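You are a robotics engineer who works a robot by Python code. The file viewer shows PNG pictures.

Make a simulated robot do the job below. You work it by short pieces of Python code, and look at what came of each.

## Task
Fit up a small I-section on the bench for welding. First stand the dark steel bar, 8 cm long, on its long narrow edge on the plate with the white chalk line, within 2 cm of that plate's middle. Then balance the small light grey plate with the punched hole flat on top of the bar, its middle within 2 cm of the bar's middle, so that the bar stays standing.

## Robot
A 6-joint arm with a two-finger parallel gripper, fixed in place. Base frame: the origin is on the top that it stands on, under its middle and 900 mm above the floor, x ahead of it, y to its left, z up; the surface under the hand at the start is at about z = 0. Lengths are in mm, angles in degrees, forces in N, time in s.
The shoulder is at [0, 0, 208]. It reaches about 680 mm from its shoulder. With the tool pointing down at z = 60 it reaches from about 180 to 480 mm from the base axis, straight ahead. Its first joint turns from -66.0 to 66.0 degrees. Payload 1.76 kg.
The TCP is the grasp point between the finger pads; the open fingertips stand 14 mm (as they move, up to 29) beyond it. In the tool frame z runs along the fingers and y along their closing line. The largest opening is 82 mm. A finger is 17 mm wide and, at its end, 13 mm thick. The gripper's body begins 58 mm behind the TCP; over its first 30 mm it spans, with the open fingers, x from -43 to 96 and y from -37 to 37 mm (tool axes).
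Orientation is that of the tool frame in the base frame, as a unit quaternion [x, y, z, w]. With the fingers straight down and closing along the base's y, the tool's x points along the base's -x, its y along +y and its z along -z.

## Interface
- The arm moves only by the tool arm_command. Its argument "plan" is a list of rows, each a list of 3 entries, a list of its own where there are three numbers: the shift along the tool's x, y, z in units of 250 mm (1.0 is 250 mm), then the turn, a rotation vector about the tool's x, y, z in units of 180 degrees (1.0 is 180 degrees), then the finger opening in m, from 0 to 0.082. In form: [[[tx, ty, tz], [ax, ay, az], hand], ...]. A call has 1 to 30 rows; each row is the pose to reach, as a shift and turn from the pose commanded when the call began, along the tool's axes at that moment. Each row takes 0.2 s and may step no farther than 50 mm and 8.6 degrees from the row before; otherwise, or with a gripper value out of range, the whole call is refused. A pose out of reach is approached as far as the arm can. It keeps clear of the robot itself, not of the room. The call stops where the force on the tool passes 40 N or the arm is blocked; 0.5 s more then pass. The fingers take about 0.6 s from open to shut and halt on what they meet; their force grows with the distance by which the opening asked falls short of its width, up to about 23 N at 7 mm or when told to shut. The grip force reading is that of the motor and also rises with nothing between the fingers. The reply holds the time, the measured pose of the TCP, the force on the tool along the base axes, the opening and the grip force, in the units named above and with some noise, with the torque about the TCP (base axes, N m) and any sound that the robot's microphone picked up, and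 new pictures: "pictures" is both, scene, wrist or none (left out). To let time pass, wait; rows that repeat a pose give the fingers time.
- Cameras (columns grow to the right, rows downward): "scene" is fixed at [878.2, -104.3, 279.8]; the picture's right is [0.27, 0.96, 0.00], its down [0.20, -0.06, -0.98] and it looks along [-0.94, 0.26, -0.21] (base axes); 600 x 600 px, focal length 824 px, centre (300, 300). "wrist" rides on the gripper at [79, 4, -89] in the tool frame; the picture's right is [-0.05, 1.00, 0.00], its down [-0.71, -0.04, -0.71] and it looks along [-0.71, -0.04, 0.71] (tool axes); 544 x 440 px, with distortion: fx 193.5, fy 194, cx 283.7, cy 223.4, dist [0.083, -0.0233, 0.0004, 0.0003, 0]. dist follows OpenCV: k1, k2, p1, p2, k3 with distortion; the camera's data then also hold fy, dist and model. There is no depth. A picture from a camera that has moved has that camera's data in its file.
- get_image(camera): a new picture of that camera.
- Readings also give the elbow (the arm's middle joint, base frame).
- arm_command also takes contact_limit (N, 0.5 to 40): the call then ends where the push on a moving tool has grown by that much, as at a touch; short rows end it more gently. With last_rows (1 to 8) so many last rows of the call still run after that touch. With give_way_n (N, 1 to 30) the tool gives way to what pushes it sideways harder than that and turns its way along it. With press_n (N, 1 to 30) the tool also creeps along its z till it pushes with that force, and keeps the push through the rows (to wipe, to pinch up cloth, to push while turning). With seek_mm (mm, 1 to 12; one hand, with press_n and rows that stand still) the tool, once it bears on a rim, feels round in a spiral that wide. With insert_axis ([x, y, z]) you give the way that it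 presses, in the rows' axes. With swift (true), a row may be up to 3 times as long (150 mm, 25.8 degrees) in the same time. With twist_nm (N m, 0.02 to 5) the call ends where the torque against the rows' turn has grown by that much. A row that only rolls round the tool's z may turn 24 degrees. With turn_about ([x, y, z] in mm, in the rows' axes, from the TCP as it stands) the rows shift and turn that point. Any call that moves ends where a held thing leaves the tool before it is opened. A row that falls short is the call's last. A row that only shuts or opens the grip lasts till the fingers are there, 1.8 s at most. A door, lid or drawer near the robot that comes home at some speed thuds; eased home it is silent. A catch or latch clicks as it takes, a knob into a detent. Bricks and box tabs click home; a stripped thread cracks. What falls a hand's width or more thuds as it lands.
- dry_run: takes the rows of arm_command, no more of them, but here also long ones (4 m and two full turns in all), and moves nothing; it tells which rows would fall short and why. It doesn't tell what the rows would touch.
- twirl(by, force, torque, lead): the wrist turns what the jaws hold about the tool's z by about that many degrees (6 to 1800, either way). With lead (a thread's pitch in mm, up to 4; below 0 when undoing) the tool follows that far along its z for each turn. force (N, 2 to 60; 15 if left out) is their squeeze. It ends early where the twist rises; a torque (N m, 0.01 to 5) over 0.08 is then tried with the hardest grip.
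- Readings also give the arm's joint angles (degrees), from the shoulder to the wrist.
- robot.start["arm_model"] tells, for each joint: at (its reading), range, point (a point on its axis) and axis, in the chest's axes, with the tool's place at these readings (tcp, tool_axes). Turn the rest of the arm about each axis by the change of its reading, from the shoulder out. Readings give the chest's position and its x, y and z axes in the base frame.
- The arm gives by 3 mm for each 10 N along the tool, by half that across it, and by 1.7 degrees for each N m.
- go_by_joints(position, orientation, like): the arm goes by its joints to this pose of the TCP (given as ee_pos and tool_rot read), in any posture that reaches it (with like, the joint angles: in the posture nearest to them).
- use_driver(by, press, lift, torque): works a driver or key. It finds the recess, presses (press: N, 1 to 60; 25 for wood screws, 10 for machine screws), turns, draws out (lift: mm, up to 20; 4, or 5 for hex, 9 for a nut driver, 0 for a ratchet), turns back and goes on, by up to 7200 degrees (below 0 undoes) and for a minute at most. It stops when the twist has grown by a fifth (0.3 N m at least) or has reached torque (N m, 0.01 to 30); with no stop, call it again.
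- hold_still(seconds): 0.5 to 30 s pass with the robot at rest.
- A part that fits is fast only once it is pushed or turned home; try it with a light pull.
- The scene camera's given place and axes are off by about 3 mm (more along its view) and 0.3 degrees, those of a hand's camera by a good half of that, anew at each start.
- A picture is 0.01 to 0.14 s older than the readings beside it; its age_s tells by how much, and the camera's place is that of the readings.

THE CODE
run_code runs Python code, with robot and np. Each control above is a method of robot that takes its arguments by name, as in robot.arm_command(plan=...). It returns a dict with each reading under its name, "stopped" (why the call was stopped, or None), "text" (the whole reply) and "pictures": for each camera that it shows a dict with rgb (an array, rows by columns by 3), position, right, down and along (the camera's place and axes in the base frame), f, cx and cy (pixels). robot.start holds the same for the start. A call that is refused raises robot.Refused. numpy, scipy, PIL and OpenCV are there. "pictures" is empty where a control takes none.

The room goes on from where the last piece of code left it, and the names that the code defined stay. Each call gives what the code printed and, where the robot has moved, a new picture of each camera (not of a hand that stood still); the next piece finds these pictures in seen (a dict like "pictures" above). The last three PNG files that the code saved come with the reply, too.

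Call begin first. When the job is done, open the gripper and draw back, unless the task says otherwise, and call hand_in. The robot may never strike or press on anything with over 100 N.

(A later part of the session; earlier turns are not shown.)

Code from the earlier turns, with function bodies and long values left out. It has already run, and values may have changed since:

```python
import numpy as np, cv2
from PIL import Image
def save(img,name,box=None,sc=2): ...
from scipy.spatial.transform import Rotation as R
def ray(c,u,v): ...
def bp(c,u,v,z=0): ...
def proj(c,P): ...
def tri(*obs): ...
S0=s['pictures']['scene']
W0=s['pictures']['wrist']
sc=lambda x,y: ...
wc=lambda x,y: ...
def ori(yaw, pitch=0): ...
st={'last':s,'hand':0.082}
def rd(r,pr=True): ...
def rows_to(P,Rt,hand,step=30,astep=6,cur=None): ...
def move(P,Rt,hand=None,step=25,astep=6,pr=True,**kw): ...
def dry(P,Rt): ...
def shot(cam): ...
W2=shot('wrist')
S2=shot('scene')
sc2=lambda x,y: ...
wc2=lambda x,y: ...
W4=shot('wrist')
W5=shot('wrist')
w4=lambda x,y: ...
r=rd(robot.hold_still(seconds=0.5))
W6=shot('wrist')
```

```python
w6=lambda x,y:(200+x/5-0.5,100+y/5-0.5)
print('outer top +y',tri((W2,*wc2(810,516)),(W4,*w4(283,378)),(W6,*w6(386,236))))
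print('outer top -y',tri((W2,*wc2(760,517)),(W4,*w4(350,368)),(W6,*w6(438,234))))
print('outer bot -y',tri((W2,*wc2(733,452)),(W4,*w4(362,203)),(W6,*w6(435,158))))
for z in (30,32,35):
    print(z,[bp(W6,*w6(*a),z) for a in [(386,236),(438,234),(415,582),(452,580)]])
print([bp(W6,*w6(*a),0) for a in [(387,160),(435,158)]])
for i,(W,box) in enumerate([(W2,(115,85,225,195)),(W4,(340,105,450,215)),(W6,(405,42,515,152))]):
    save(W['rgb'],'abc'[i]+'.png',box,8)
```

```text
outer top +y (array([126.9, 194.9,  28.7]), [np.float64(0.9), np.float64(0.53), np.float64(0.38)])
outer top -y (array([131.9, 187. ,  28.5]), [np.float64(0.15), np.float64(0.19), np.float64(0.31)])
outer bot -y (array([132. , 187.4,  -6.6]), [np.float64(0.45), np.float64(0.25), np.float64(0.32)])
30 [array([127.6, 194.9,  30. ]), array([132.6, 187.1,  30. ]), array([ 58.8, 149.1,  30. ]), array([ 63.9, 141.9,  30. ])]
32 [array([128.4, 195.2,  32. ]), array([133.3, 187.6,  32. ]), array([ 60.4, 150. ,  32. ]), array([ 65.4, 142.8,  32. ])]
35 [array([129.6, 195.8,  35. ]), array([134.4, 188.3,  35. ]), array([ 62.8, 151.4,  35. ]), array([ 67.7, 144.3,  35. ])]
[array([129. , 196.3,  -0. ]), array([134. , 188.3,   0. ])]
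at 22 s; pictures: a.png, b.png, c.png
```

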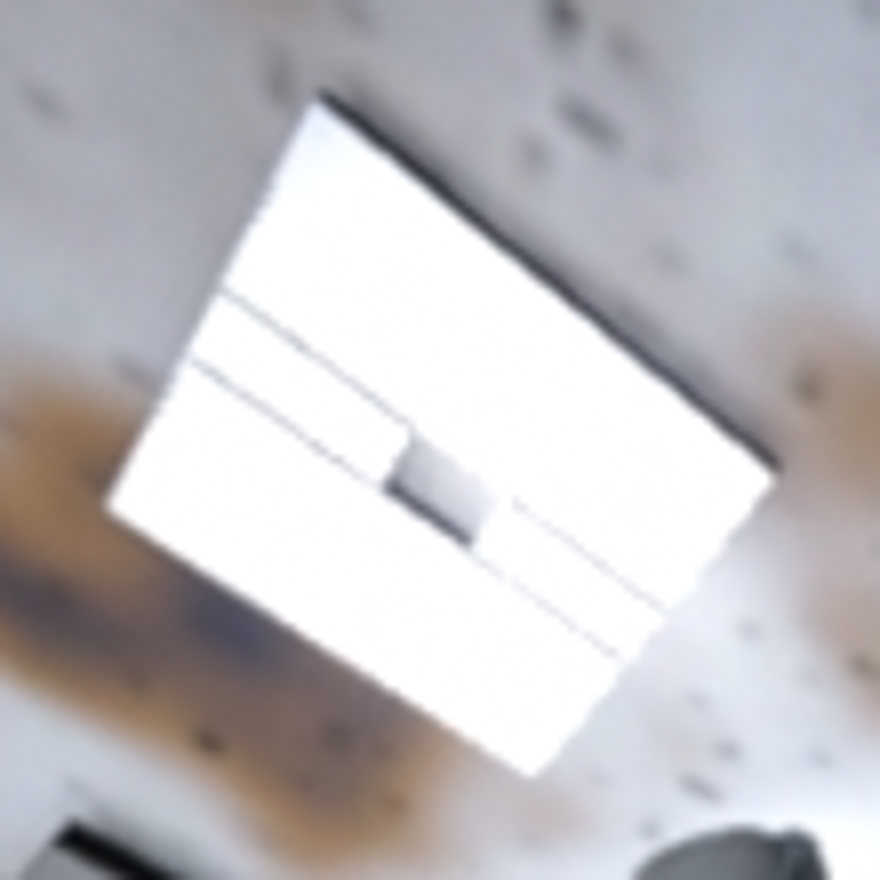

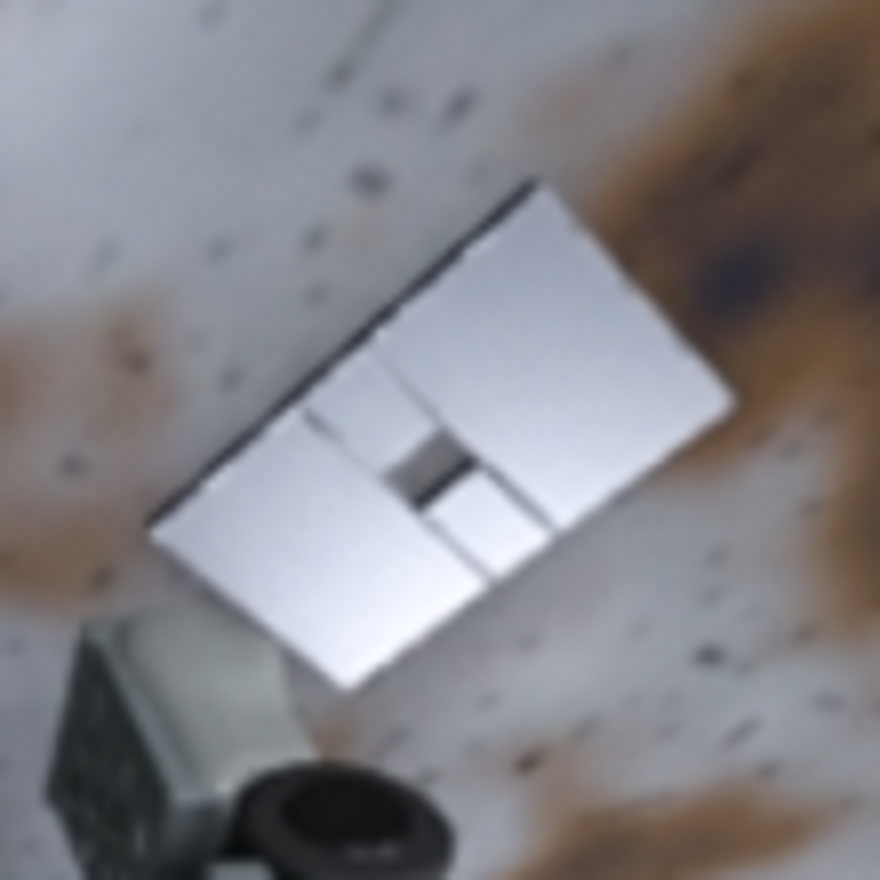

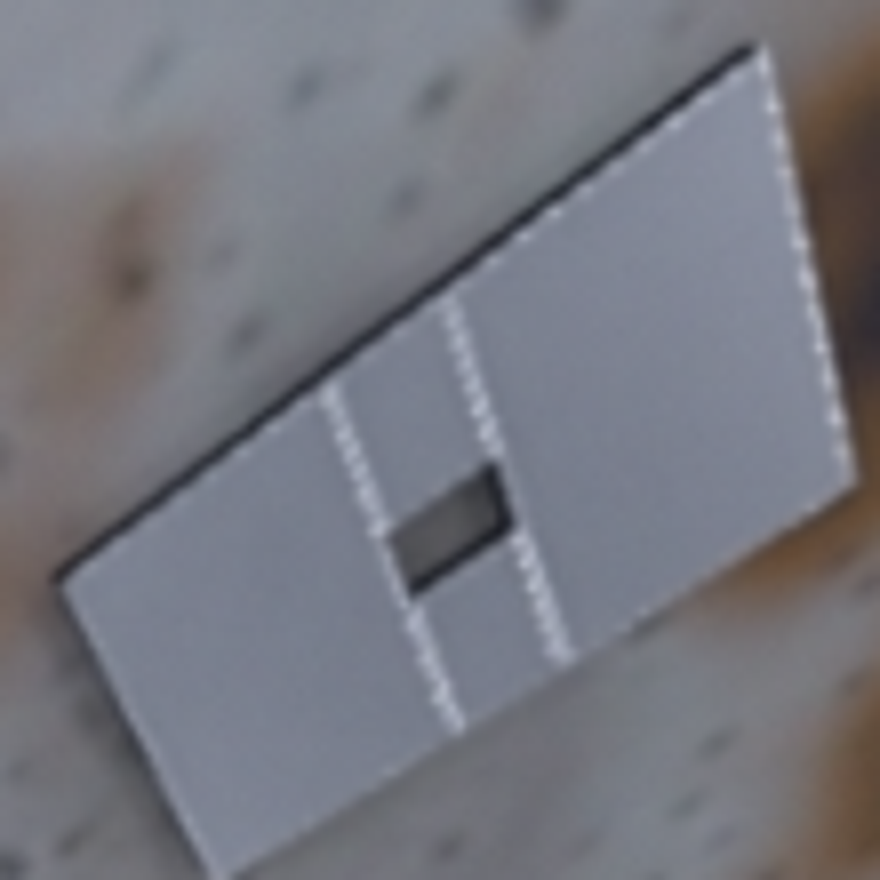

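```python
from scipy.optimize import least_squares
np.set_printoptions(precision=2,suppress=True)
def z8(x0,y0,k=8): return lambda x,y:(x0+x/k-0.5,y0+y/k-0.5)
a2=z8(115,85);a4=z8(340,105);a6=z8(405,42)
OBS={
'L1':[(S0,sc(117,352)),(W0,wc(166,128)),(W2,a2(316,98)),(W4,a4(347,693))],
'L2':[(S0,sc(339,352)),(W0,wc(306,167)),(W2,a2(778,480)),(W4,a4(148,534)),(W6,a6(60,586))],
'L3':[(S0,sc(346,461)),(W0,wc(291,362)),(W2,a2(533,779)),(W4,a4(543,184)),(W6,a6(766,46))],
'L4':[(S0,sc(108,461)),(W0,wc(171,332)),(W2,a2(104,508)),(W4,a4(738,402)),(W6,a6(859,484))],
'B1':[(W2,wc2(810,516)),(W4,w4(283,378)),(W6,w6(386,236)),(S2,sc2(711,575))],
'B2':[(W2,wc2(760,517)),(W4,w4(350,368)),(W6,w6(438,234)),(S2,sc2(690,585))],
'B3':[(W2,wc2(733,452)),(W4,w4(362,203)),(W6,w6(435,158)),(S2,sc2(688,712))],
'B4':[(W4,w4(478,765)),(W6,w6(452,580)),(S2,sc2(446,528))],
'P1':[(S0,sc(153,561)),(W0,wc(203,484))],
'P2':[(S0,sc(780,572)),(W0,wc(442,549))],
'P3':[(S0,sc(820,749)),(W0,wc(412,671))],
'P4':[(S0,sc(121,735)),(W0,wc(193,617))],
}
def adj(c,x):
    c=dict(c); M=np.array([c['right'],c['down'],c['along']]).T
    c['position']=np.array(c['position'])+M@x[:3]
    M2=M@R.from_rotvec(x[3:6],degrees=True).as_matrix()
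    c['right'],c['down'],c['along']=M2.T
    return c
def ba():
    names=list(OBS)
    x0=np.concatenate([np.zeros(12)]+[tri(*[(c,*uv) for c,uv in OBS[n]])[0] for n in names])
    def res(x):
        out=[x[:3]/2,x[3:6]/0.2,x[6:9]/3.5,x[9:12]/0.3]
        for i,n in enumerate(names):
            for c,uv in OBS[n]:
                cc=adj(c,x[:6] if 'dist' in c else x[6:12])
                out.append((proj(cc,x[12+3*i:15+3*i])-uv)/0.5)
        return np.concatenate(out)
    o=least_squares(res,x0)
    print('wrist',o.x[:6],'scene',o.x[6:12],'rms',np.sqrt(np.mean(o.fun[12:]**2))*0.5)
    P={n:o.x[12+3*i:15+3*i] for i,n in enumerate(names)}
    for n in P: print(n,P[n])
    return o.x[:6],o.x[6:12],P
xw,xs,PT=ba()
```

```text
wrist [-0.75  0.36  0.17 -0.65  0.27  0.23] scene [ 2.41  0.29  1.67 -0.02  0.27  0.  ] rms 0.35633264895677197
L1 [187.65  47.52   3.83]
L2 [200.08  95.96   3.72]
L3 [258.75  80.52   3.24]
L4 [246.18  32.2    3.81]
B1 [127.26 194.18  34.53]
B2 [132.28 186.42  34.19]
B3 [132.41 186.66   0.79]
B4 [ 64.53 142.35  34.  ]
P1 [301.72  29.29   6.38]
P2 [337.54 143.45   5.67]
P3 [402.96 122.48   5.27]
P4 [365.77   8.54   5.41]
at 22 s; pictures: none, as the robot has not moved
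```

```python
def wshot(): return adj(shot('wrist'),xw)
def sshot(): return adj(shot('scene'),xs)
r=move([97,169,80],ori(213.0),hand=0.04,step=12)
r=move([96.5,168.7,70],ori(213.0),step=10)
W7=wshot();S7=sshot()
def overlay(c,pts,name,box,k):
    im=Image.fromarray(c['rgb']).crop(box); im=np.array(im.resize((im.width*k,im.height*k),Image.BICUBIC))
    for p in pts:
        u=(proj(c,p)+0.5-np.array(box[:2]))*k
        cv2.circle(im,(int(u[0]),int(u[1])),4,(255,0,0),1)
    Image.fromarray(im).save(name)
overlay(W7,[PT[k] for k in ('B1','B2','B3','B4')],'a.png',(200,60,380,300),4)
save(S7['rgb'],'b.png',(250,200,450,430),4)
```

```text
t 22.7 pos [96.7, 170.9, 80.2] rpy [   0.11   -0.03 -146.76] F [0.8, -0.2, 0.6] T [0.01, 0.0, -0.01] w 39.6 gf 0.0 stop None
t 23.5 pos [97.2, 166.3, 69.7] rpy [   0.05   -0.25 -147.23] F [0.3, 0.2, 0.4] T [0.03, -0.01, -0.01] w 39.6 gf 0.0 stop None
at 23 s; pictures: scene, wrist, a.png, b.png
```

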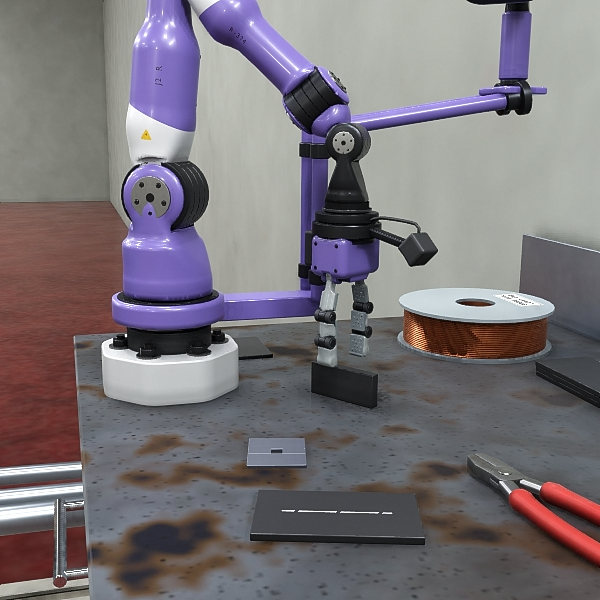

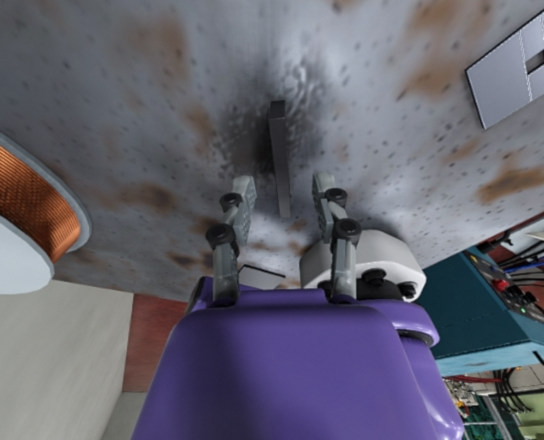

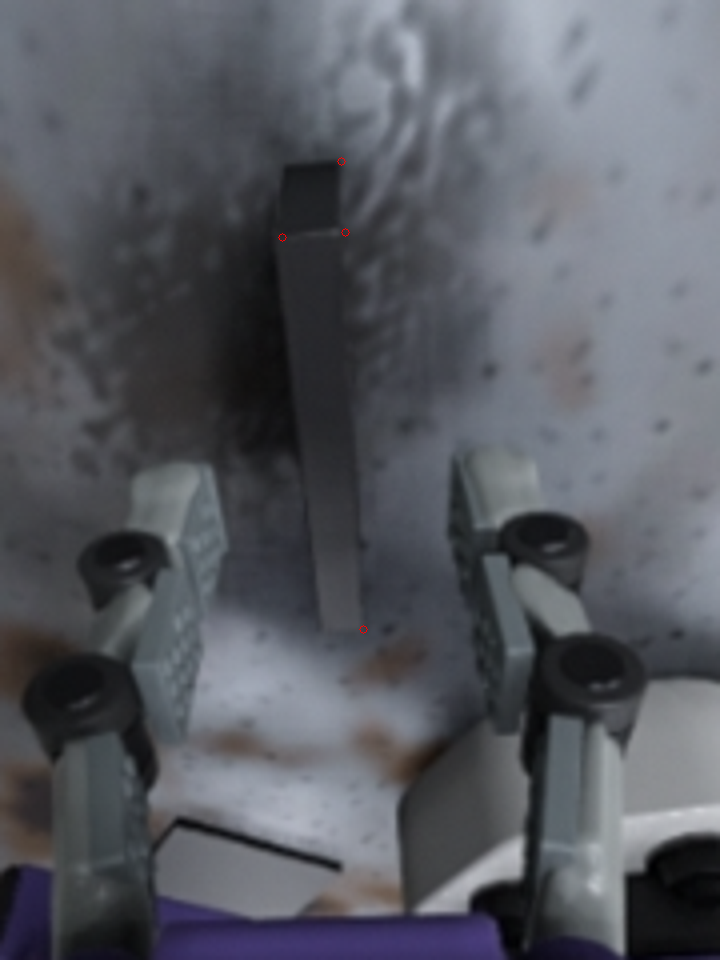

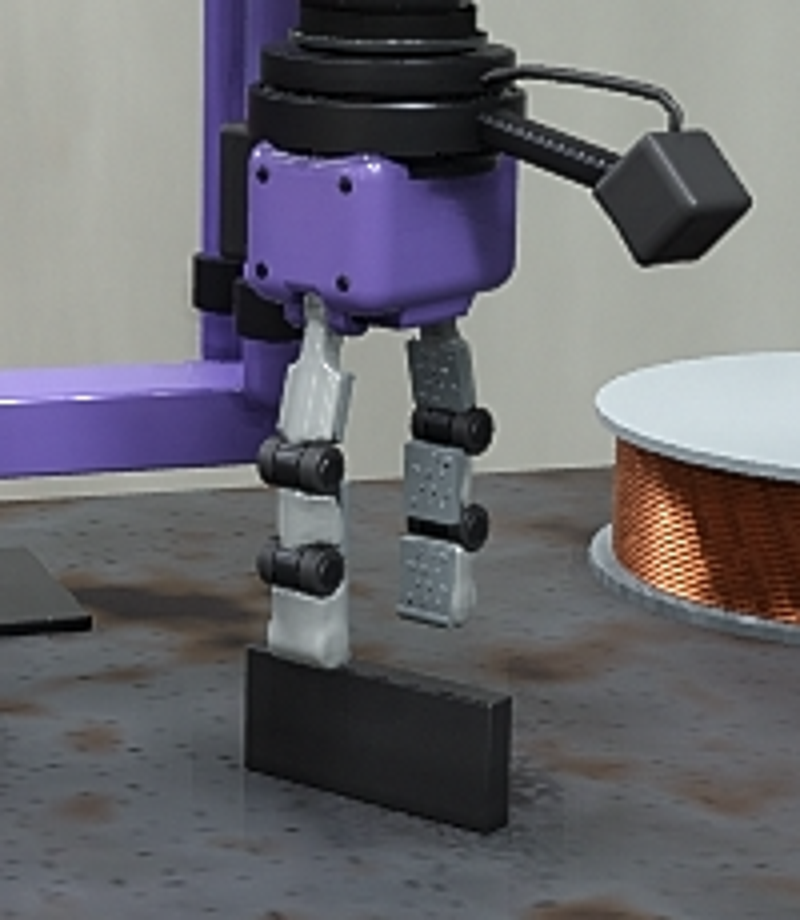

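```python
r=move([96.5,168.2,42],ori(213.0),step=10,contact_limit=5)
r=rd(robot.hold_still(seconds=0.5))
W8=wshot();S8=sshot()
overlay(W8,[PT[k] for k in ('B1','B2','B3','B4')],'a.png',(200,60,380,300),4)
save(S8['rgb'],'b.png',(250,200,450,430),4)
p=np.array(r['ee_pos']);print('bar centre in tool',R.from_quat(r['tool_rot']).inv().apply(np.array([96.2,168.5,17])-p))
```

```text
t 24.9 pos [96.3, 169.4, 41.9] rpy [  -0.36   -0.01 -147.23] F [-0.3, 0.2, 0.3] T [-0.02, -0.02, -0.05] w 39.6 gf 0.1 stop None
t 25.4 pos [96.3, 169.4, 42.1] rpy [  -0.36   -0.01 -147.23] F [0.3, -0.2, -0.3] T [-0.03, 0.02, 0.01] w 39.6 gf 0.1 stop None
bar centre in tool [-0.57  0.86 25.1 ]
at 25 s; pictures: scene, wrist, a.png, b.png
```

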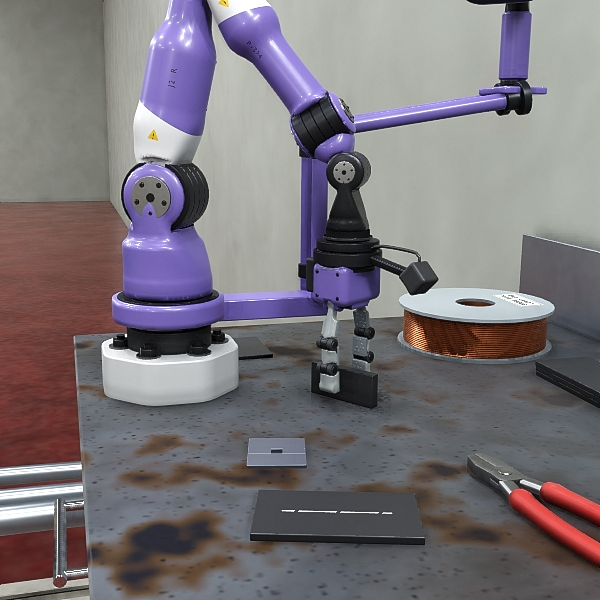

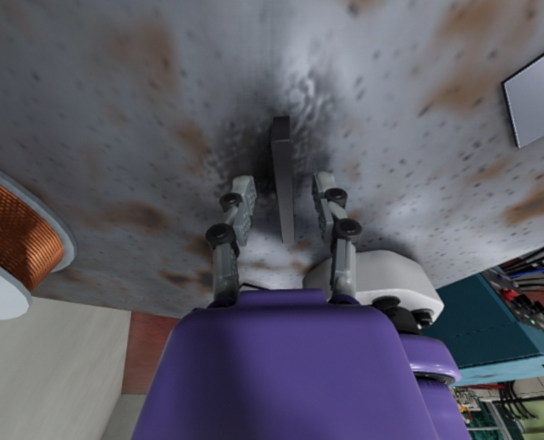

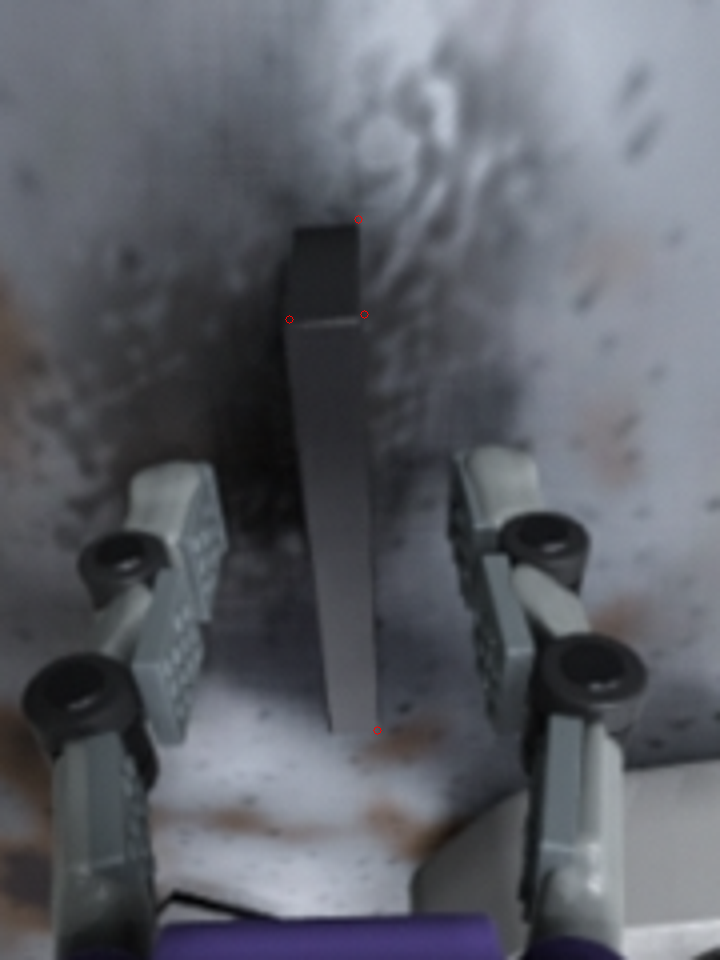

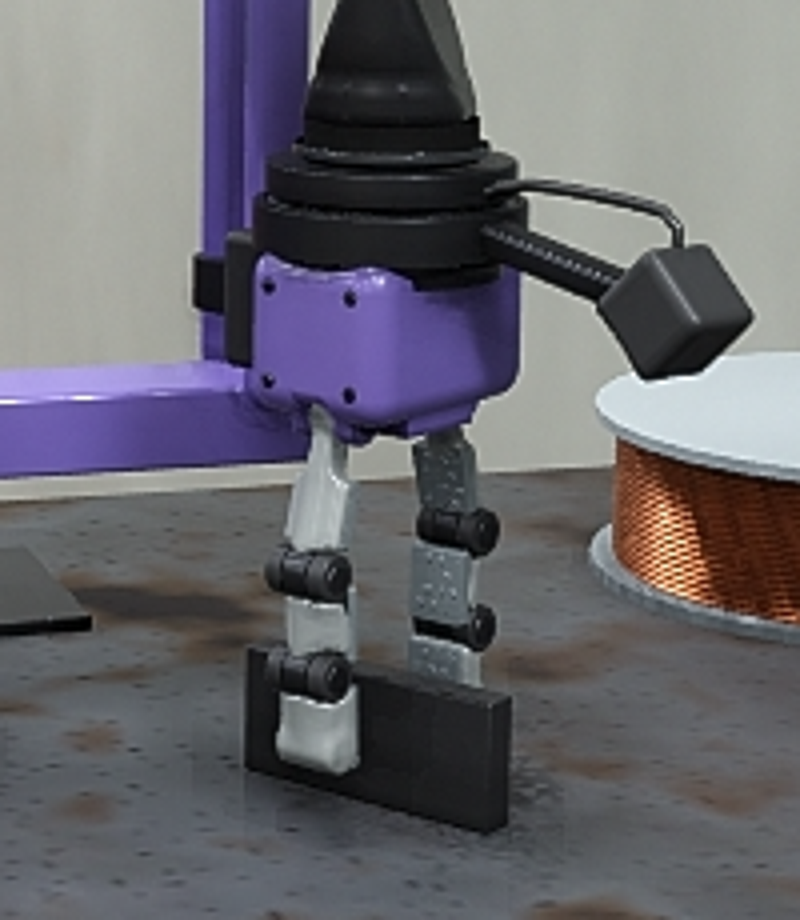

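```python
def grip(ws,**kw):
    st['hand']=ws[-1]
    return rd(robot.arm_command(plan=[[[0,0,0],[0,0,0],float(w)] for w in ws],**kw))
r=grip([0.03,0.022,0.016,0.011,0.006,0.0,0.0,0.0])
r=rd(robot.hold_still(seconds=0.5));print(r['text'])
G=r
W9=wshot();S9=sshot()
overlay(W9,[PT[k] for k in ('B1','B2','B3','B4')],'a.png',(200,60,380,300),4)
save(S9['rgb'],'b.png',(250,200,450,430),4)
```

```text
t 28.1 pos [96.2, 169.4, 42.1] rpy [  -0.36   -0.01 -147.23] F [-0.3, -0.2, 1.6] T [0.02, 0.02, 0.02] w 9.9 gf 22.6 stop None
t 28.6 pos [96.2, 169.4, 42.1] rpy [  -0.36   -0.01 -147.23] F [-0.7, -0.6, -0.1] T [-0.02, 0.02, -0.02] w 9.9 gf 23.1 stop None
time: 28.6
ee_pos: [96.2, 169.4, 42.1]
tool_rot: [0.959, 0.282, -0.001, -0.003]
force: [-0.7, -0.6, -0.1]
mean force: [-0.4, 0.49, 0.17]
torque: [-0.02, 0.02, -0.02]
grip_width: 9.9
grip_force: 23.1
joint angles: [-60.0, 4.4, 0.0, 143.9, -0.3, 31.5, -152.7]
elbow: [21.8, 37.3, 436.5]
chest position: [0.5, -0.4, 208.9]
chest axes: [[1.0, 0.0, 0.0], [0.0, 1.0, 0.0], [0.0, 0.0, 1.0]]
at 29 s; pictures: scene, wrist, a.png, b.png
```

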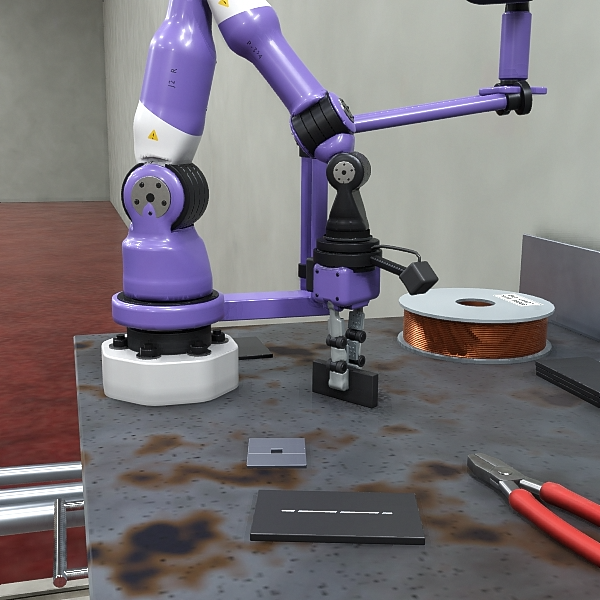

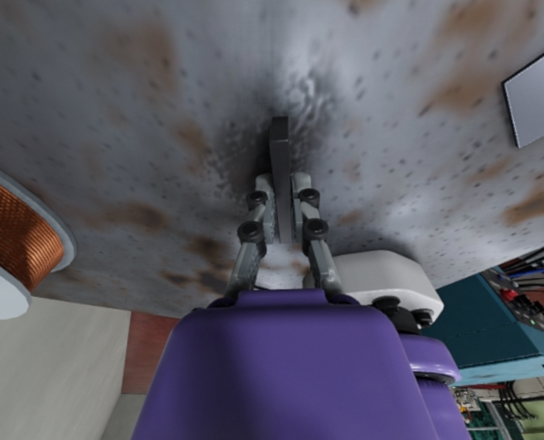

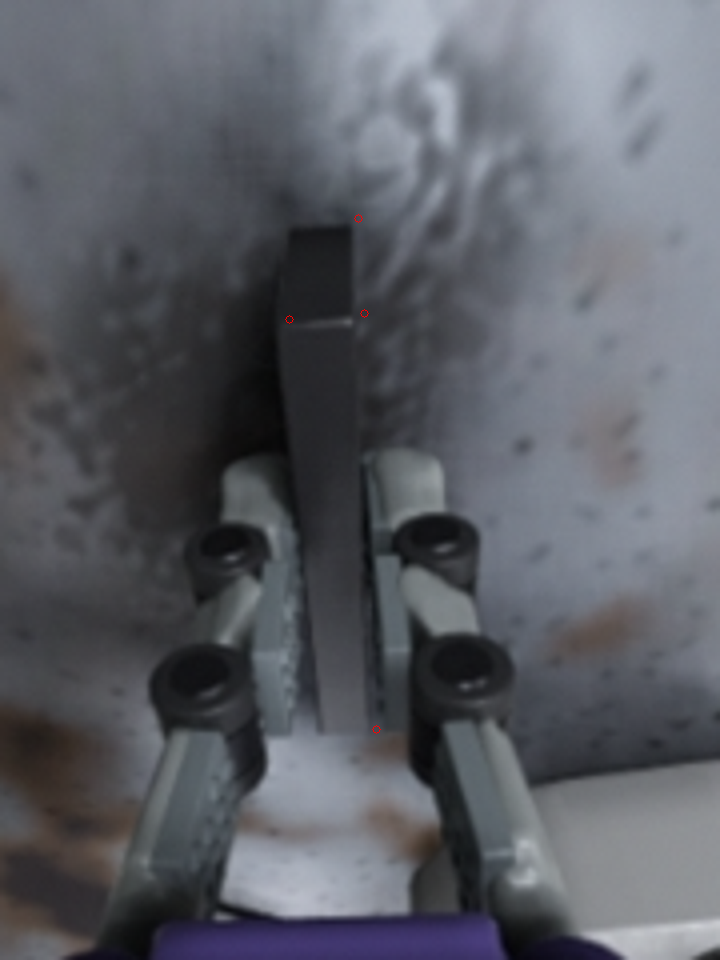

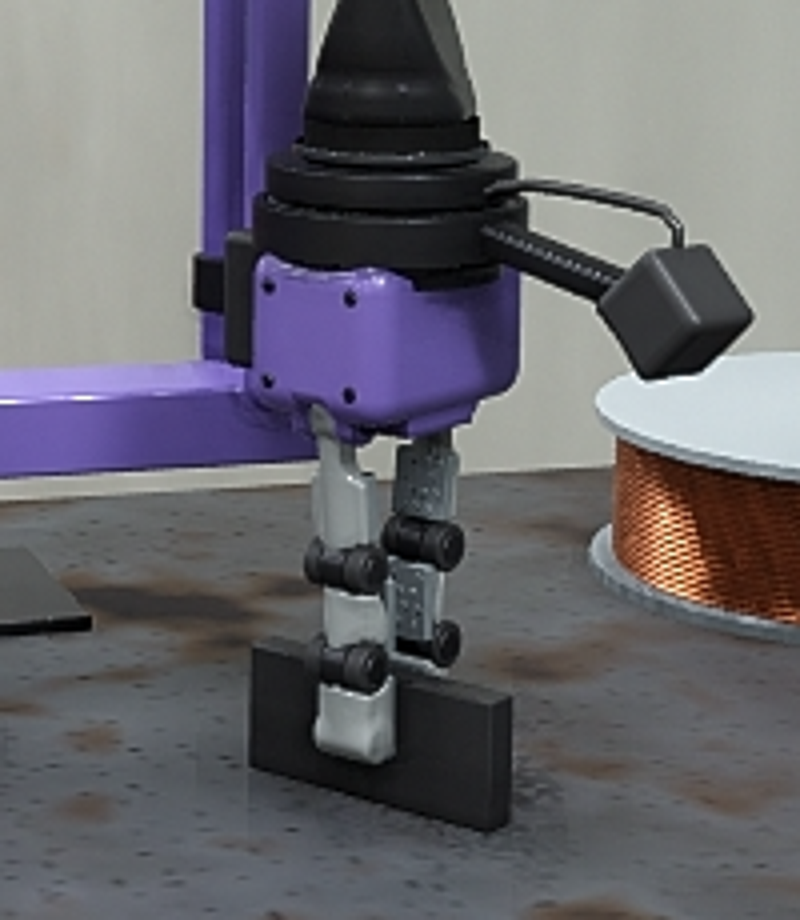

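```python
r=move([97,169.5,60],ori(213.0),step=5)
r=move([115,172,100],ori(213.0),step=10)
r=rd(robot.hold_still(seconds=0.8));print(r['text'])
W10=wshot();S10=sshot()
save(np.hstack([W9['rgb'][90:270,230:340],W10['rgb'][90:270,230:340]]),'a.png',None,5)
save(S10['rgb'],'b.png',(250,200,450,430),4)
```

```text
t 29.8 pos [97.2, 170.1, 60.8] rpy [   0.4     0.12 -146.64] F [-0.3, -0.3, -1.6] T [0.02, 0.02, 0.04] w 9.9 gf 22.5 stop None
t 31.2 pos [115.3, 171.6, 99.9] rpy [  -0.1    -0.33 -147.12] F [-0.1, -0.8, -2.0] T [0.01, 0.0, -0.01] w 9.9 gf 22.4 stop None
t 32.0 pos [115.2, 171.8, 99.7] rpy [  -0.06   -0.22 -147.12] F [0.8, 0.1, -1.6] T [0.01, 0.0, 0.0] w 9.9 gf 22.2 stop None
time: 32.0
ee_pos: [115.2, 171.8, 99.7]
tool_rot: [0.959, 0.283, -0.002, 0.0]
force: [0.8, 0.1, -1.6]
mean force: [0.0, -0.22, -2.08]
torque: [0.01, 0.0, 0.0]
grip_width: 9.9
grip_force: 22.2
joint angles: [-55.9, -5.1, 0.0, 136.4, -0.2, 48.9, -156.8]
elbow: [3.5, 1.8, 437.4]
chest position: [0.5, -0.4, 208.9]
chest axes: [[1.0, 0.0, 0.0], [0.0, 1.0, 0.0], [0.0, 0.0, 1.0]]
at 32 s; pictures: scene, wrist, a.png, b.png
```

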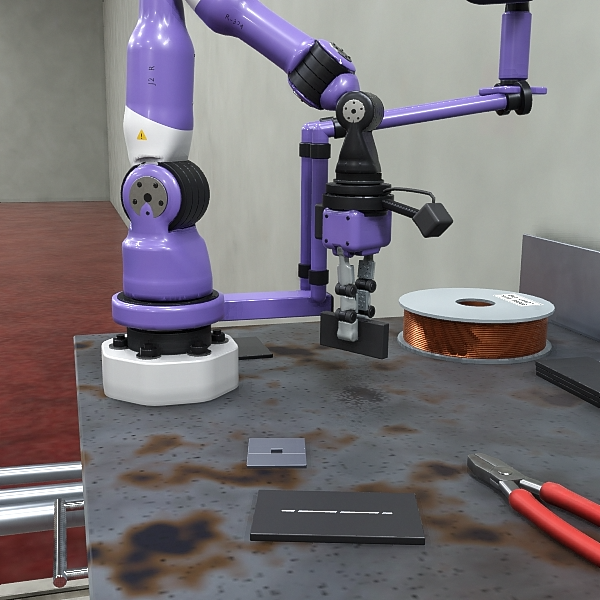

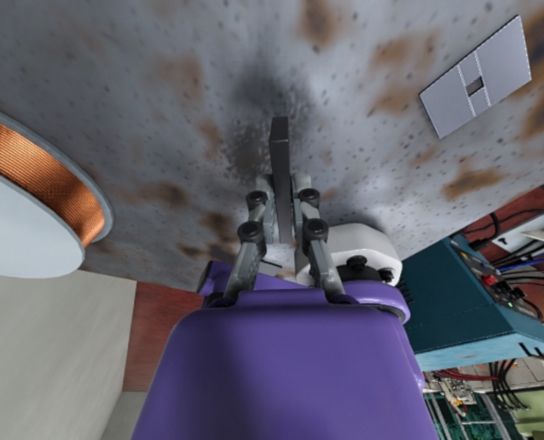

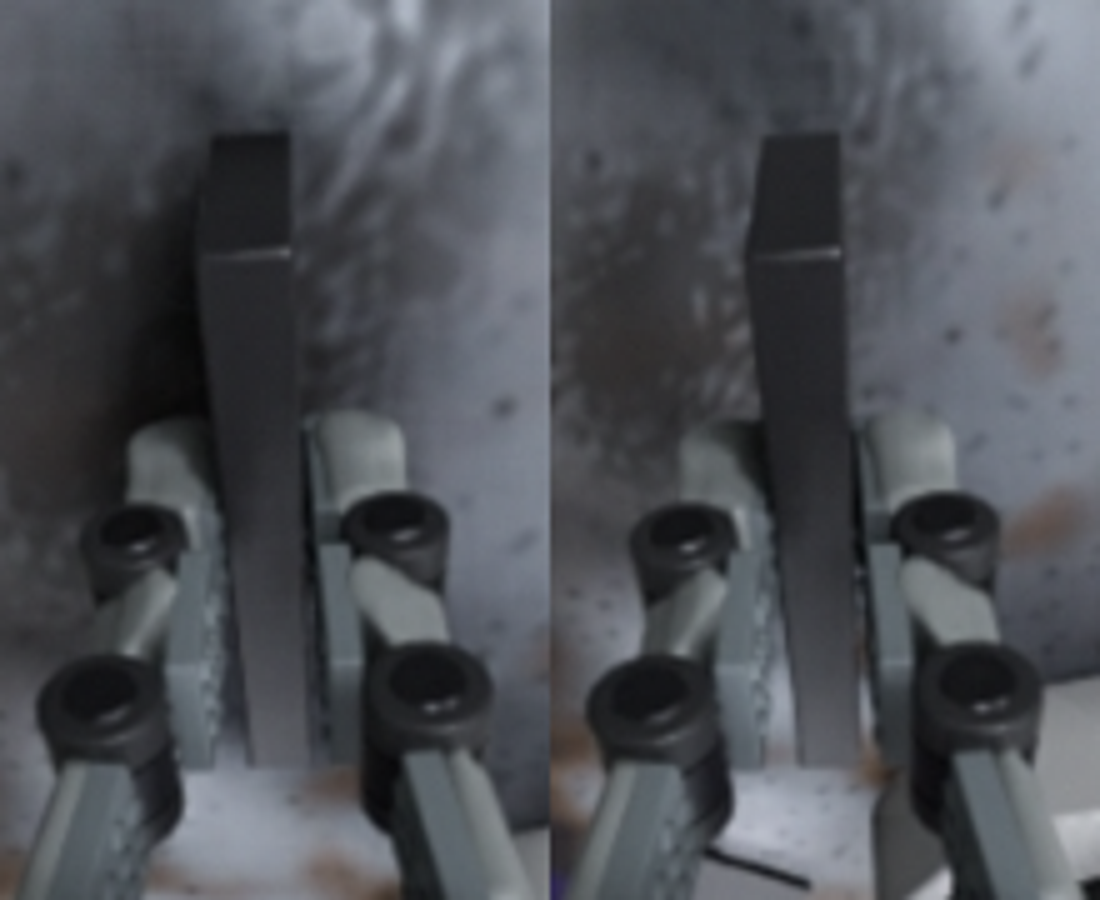

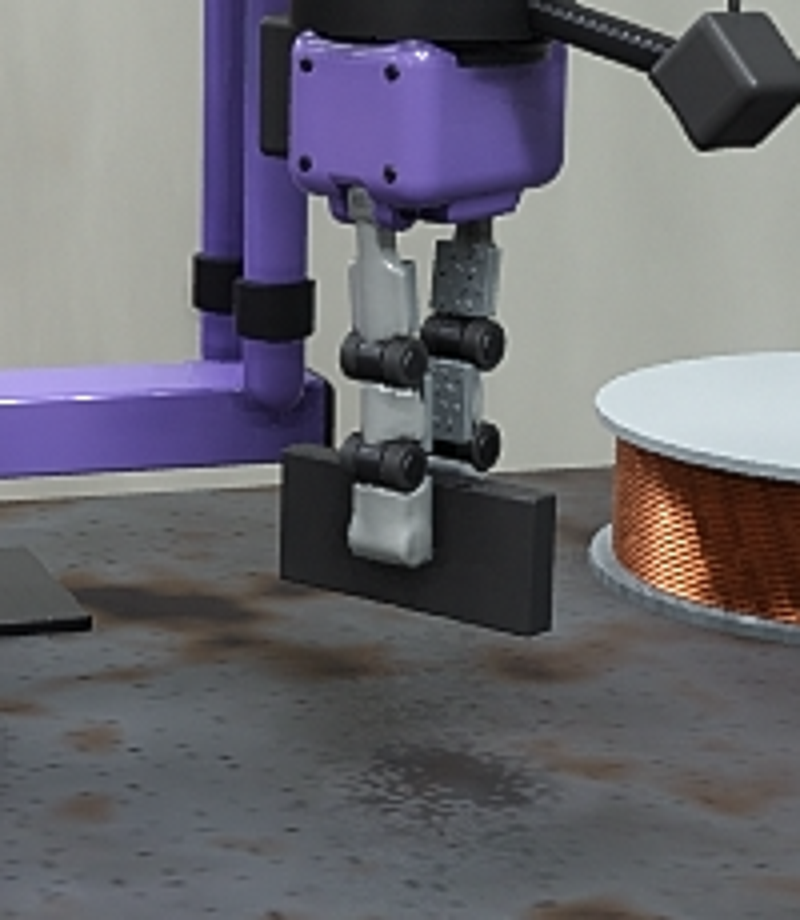

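```python
r=move([220,165,115],ori(160),step=12,astep=5)
r=move([310,90,115],ori(72.3),step=12,astep=5)
r=move([345,54,105],ori(72.3),step=12,astep=5)
r=rd(robot.hold_still(seconds=0.5));print(r['text'])
W11r=shot('wrist');S11r=shot('scene')
W11=adj(W11r,xw);S11=adj(S11r,xs)
overlay(W11,[PT[k] for k in ('P1','P2','P3','P4')],'a.png',(190,40,380,270),5)
overlay(S11,[PT[k] for k in ('P1','P2','P3','P4')],'b.png',(200,330,450,560),4)
```

```text
t 34.5 pos [219.9, 164.6, 115.0] rpy [ -0.11  -0.02 160.19] F [0.1, -0.2, -3.0] T [0.02, -0.02, 0.01] w 9.9 gf 22.3 stop None
t 38.5 pos [308.9, 89.4, 115.1] rpy [ 0.16  0.03 72.18] F [-0.1, -0.6, -2.4] T [-0.04, 0.0, -0.02] w 9.9 gf 23.0 stop None
t 39.9 pos [346.3, 54.7, 104.7] rpy [-0.23 -0.12 72.27] F [0.3, -0.3, -2.9] T [0.01, -0.01, 0.05] w 9.9 gf 22.4 stop None
t 40.4 pos [346.1, 55.0, 104.8] rpy [-0.23 -0.12 72.27] F [-0.9, 0.4, -2.6] T [0.02, 0.01, 0.01] w 9.9 gf 22.4 stop None
time: 40.4
ee_pos: [346.1, 55.0, 104.8]
tool_rot: [-0.59, 0.808, -0.001, 0.002]
force: [-0.9, 0.4, -2.6]
mean force: [-0.02, -0.17, -2.59]
torque: [0.02, 0.01, 0.01]
grip_width: 9.9
grip_force: 22.4
joint angles: [-8.9, 25.6, 0.0, 94.9, 0.1, 59.2, -63.5]
elbow: [119.3, 17.7, 405.3]
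chest position: [0.5, -0.4, 208.9]
chest axes: [[1.0, 0.0, 0.0], [0.0, 1.0, 0.0], [0.0, 0.0, 1.0]]
at 40 s; pictures: scene, wrist, a.png, b.png
```

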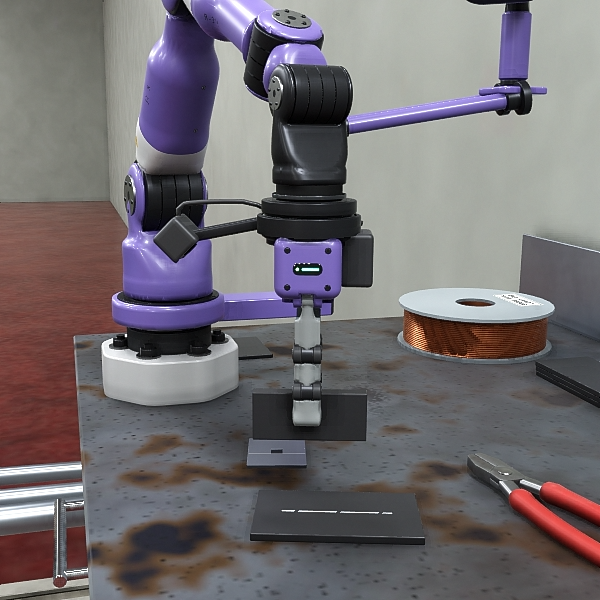

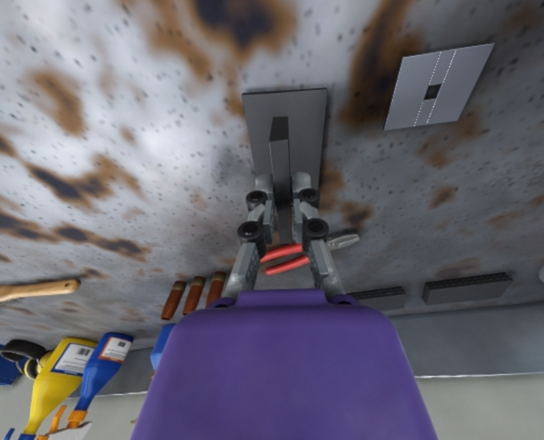

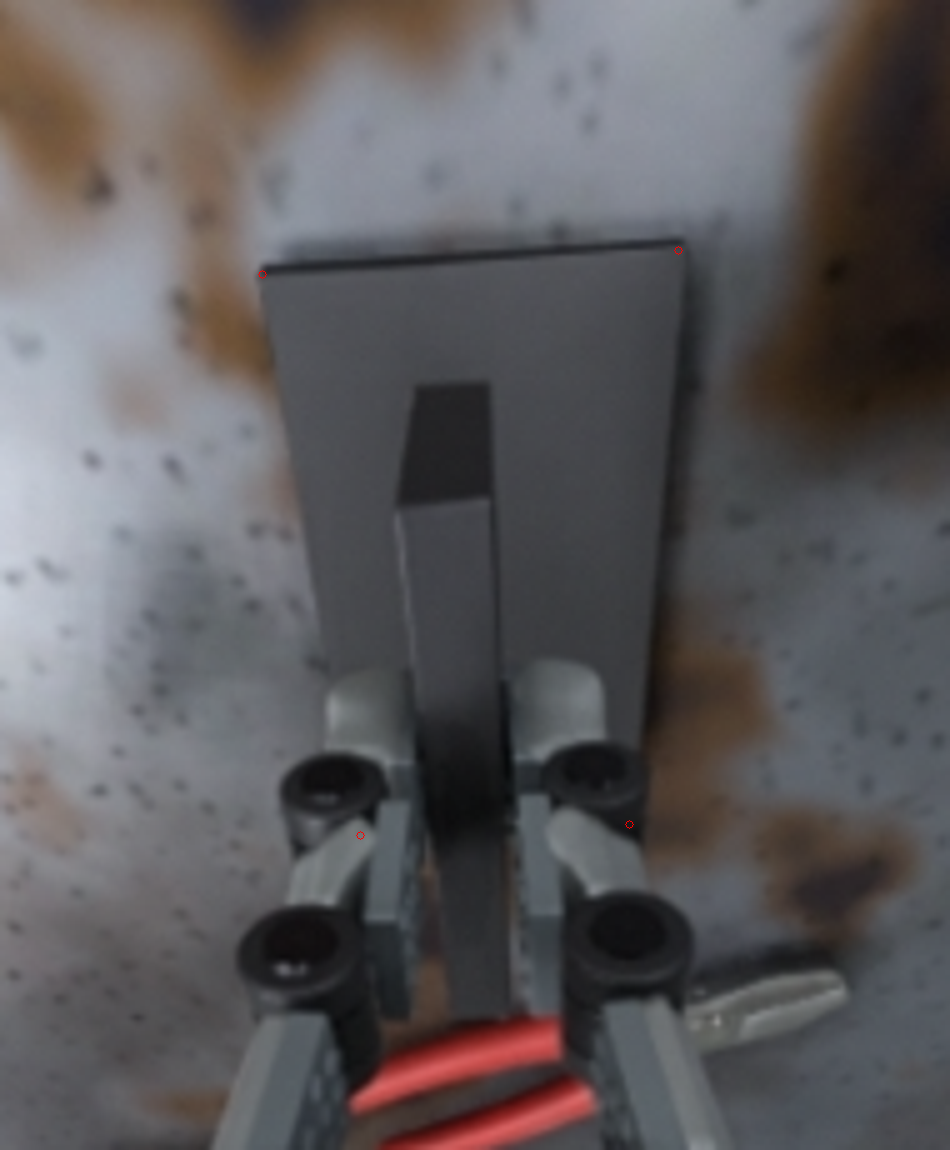

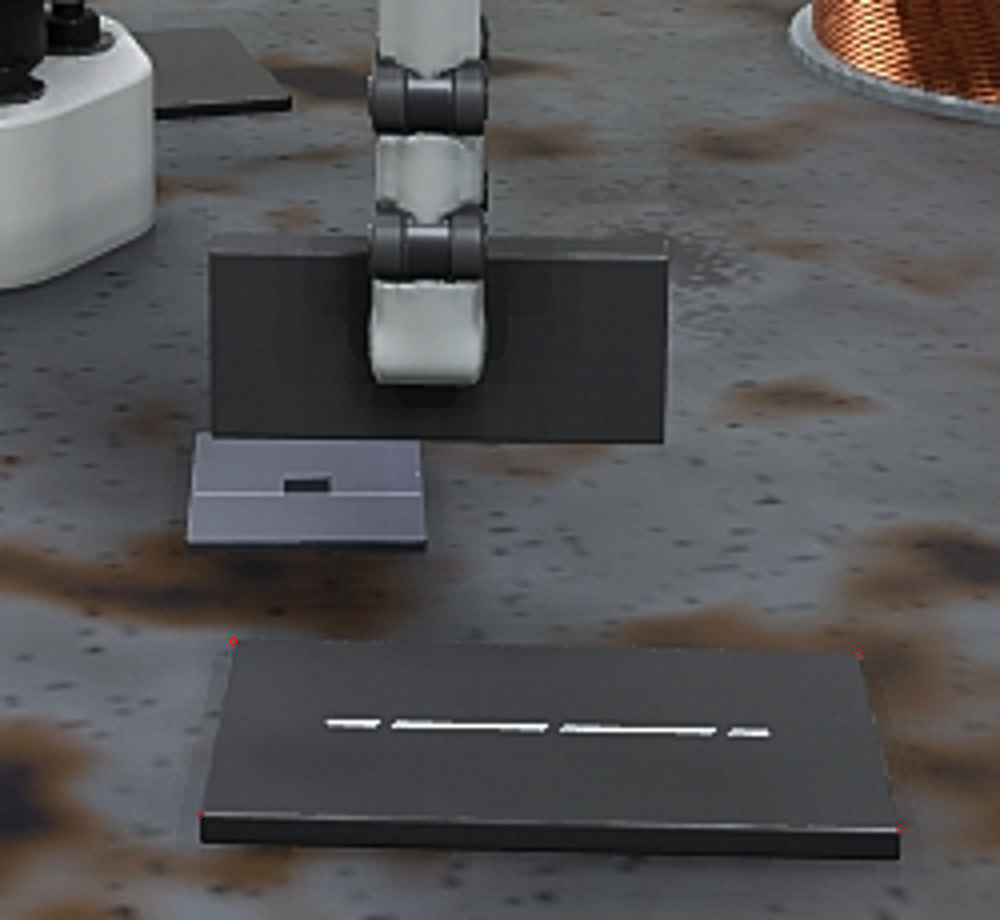

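```python
r=move([350.8,74.5,70],ori(72.3),step=10)
r=move([350.8,74.5,55],ori(72.3),step=5)
r=rd(robot.hold_still(seconds=0.5))
W12=wshot();S12=sshot()
overlay(W12,[PT[k] for k in ('P1','P2','P3','P4')],'a.png',(190,40,380,270),5)
overlay(S12,[PT[k] for k in ('P1','P2','P3','P4')],'b.png',(220,400,450,560),5)
```

```text
t 41.9 pos [350.0, 74.4, 69.4] rpy [-0.23 -0.12 72.27] F [-0.2, -0.4, -1.1] T [-0.05, 0.0, -0.03] w 9.9 gf 21.8 stop None
t 42.7 pos [351.4, 74.0, 56.2] rpy [ 0.19 -0.14 72.27] F [-0.2, 0.6, -2.9] T [-0.01, 0.0, 0.0] w 9.9 gf 22.9 stop None
t 43.2 pos [351.5, 74.0, 55.7] rpy [ 0.19 -0.14 72.27] F [0.5, -0.9, -2.9] T [0.01, 0.0, 0.0] w 9.9 gf 22.3 stop None
at 43 s; pictures: scene, wrist, a.png, b.png
```

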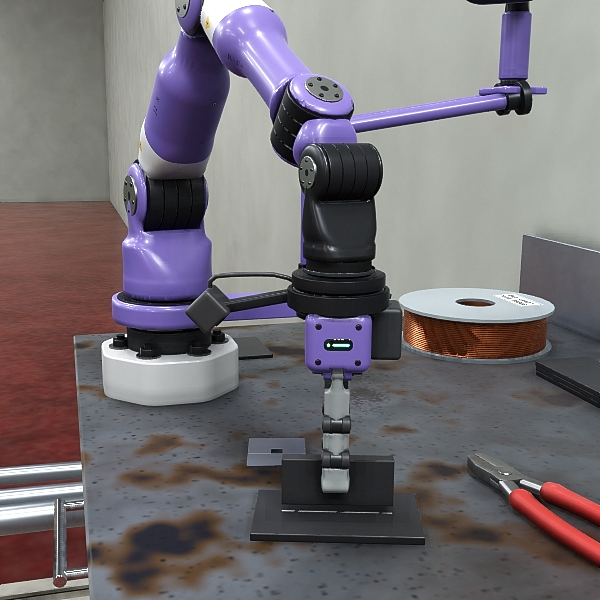

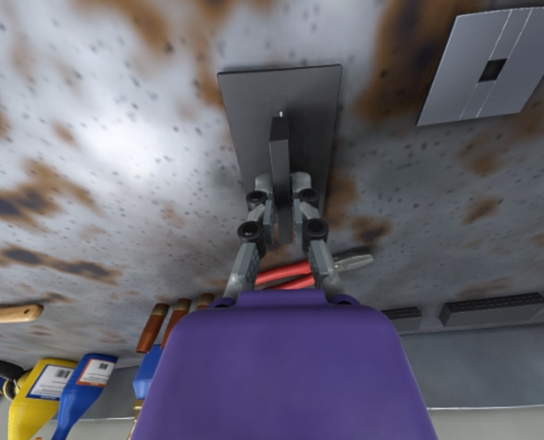

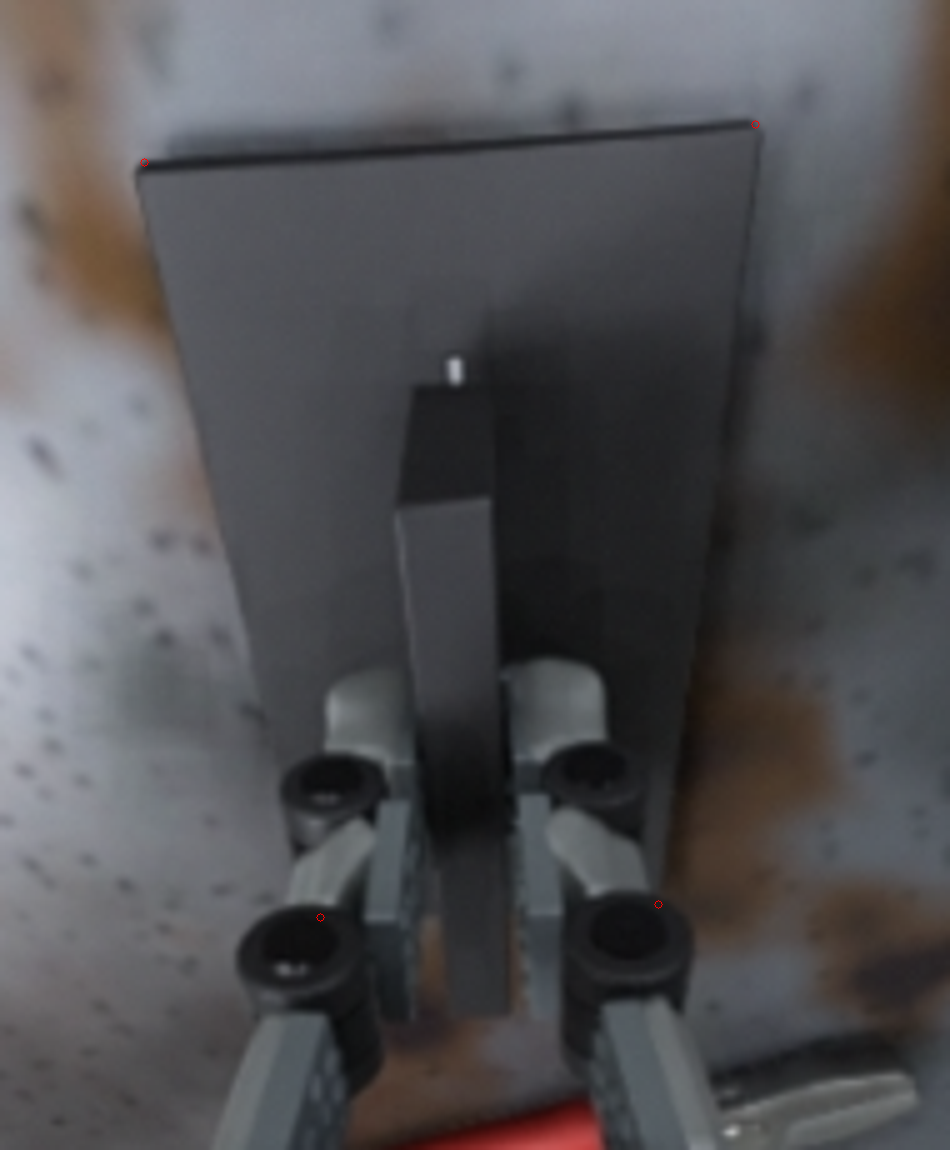

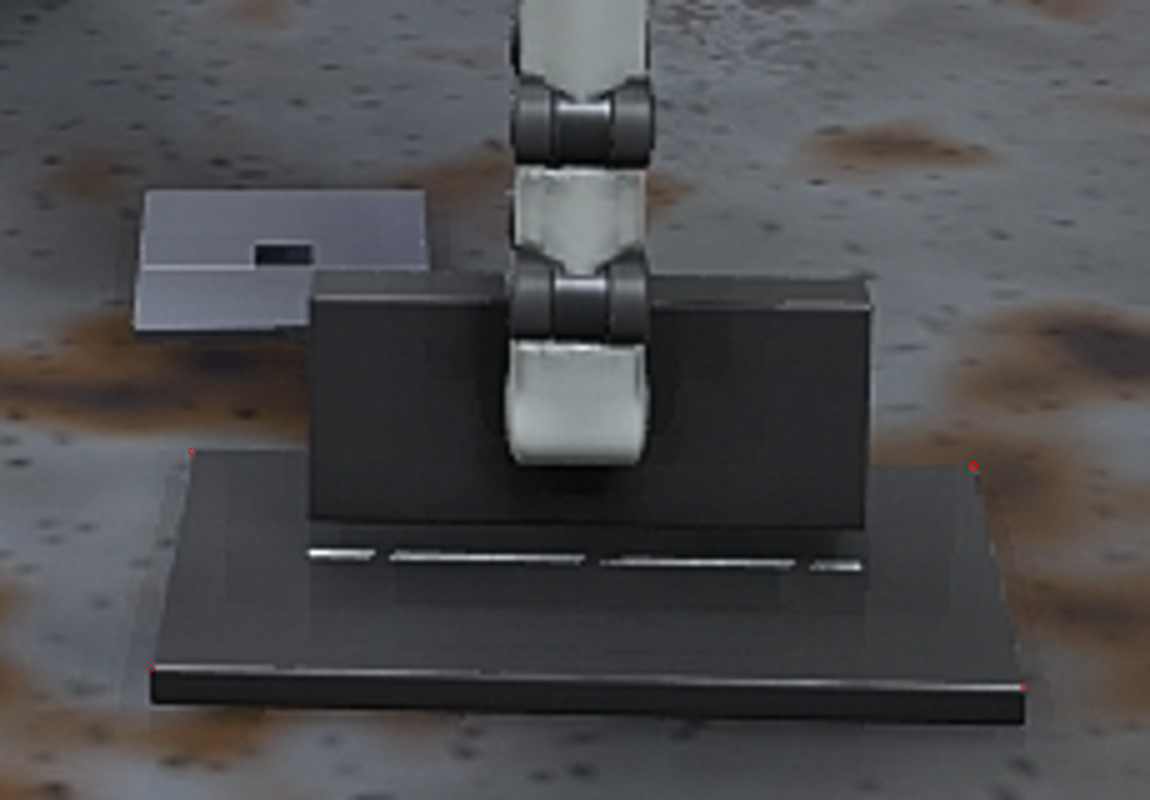

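```python
def rel(d,n,hand=None,rv=(0,0,0),**kw):
    if hand is None: hand=st['hand']
    st['hand']=hand
    d=np.array(d,float);rv=np.array(rv,float)
    return rd(robot.arm_command(plan=[[list(map(float,d*i/n/250)),list(map(float,rv*i/n/180)),float(hand)] for i in range(1,n+1)],**kw))
def still(t=0.6):
    r=rd(robot.hold_still(seconds=t),False); print('still pos',r['ee_pos'],'meanF',r['mean force'],'T',r['torque'],'w',r['grip_width'],r['grip_force'], [l for l in r['text'].split('\n') if 'sound' in l]); return r
r=rel([0,0,11],20,contact_limit=2.5)
r=still(0.8)
S13=sshot()
overlay(S13,[PT[k] for k in ('P1','P2','P3','P4')],'b.png',(220,400,450,560),5)
```

```text
t 46.8 pos [351.3, 73.4, 48.6] rpy [ 0.19 -0.14 72.27] F [-0.6, -0.2, -2.2] T [0.04, 0.01, 0.0] w 9.9 gf 23.0 stop stopped in row 15: the force on the tool changed by as much as was asked; the commanded pose now lies on the row's line, as far along as the tool got
still pos [351.4, 73.4, 48.6] meanF [0.25, 0.4, -1.89] T [-0.02, 0.04, 0.03] w 9.9 22.1 []
at 48 s; pictures: scene, wrist, b.png
```

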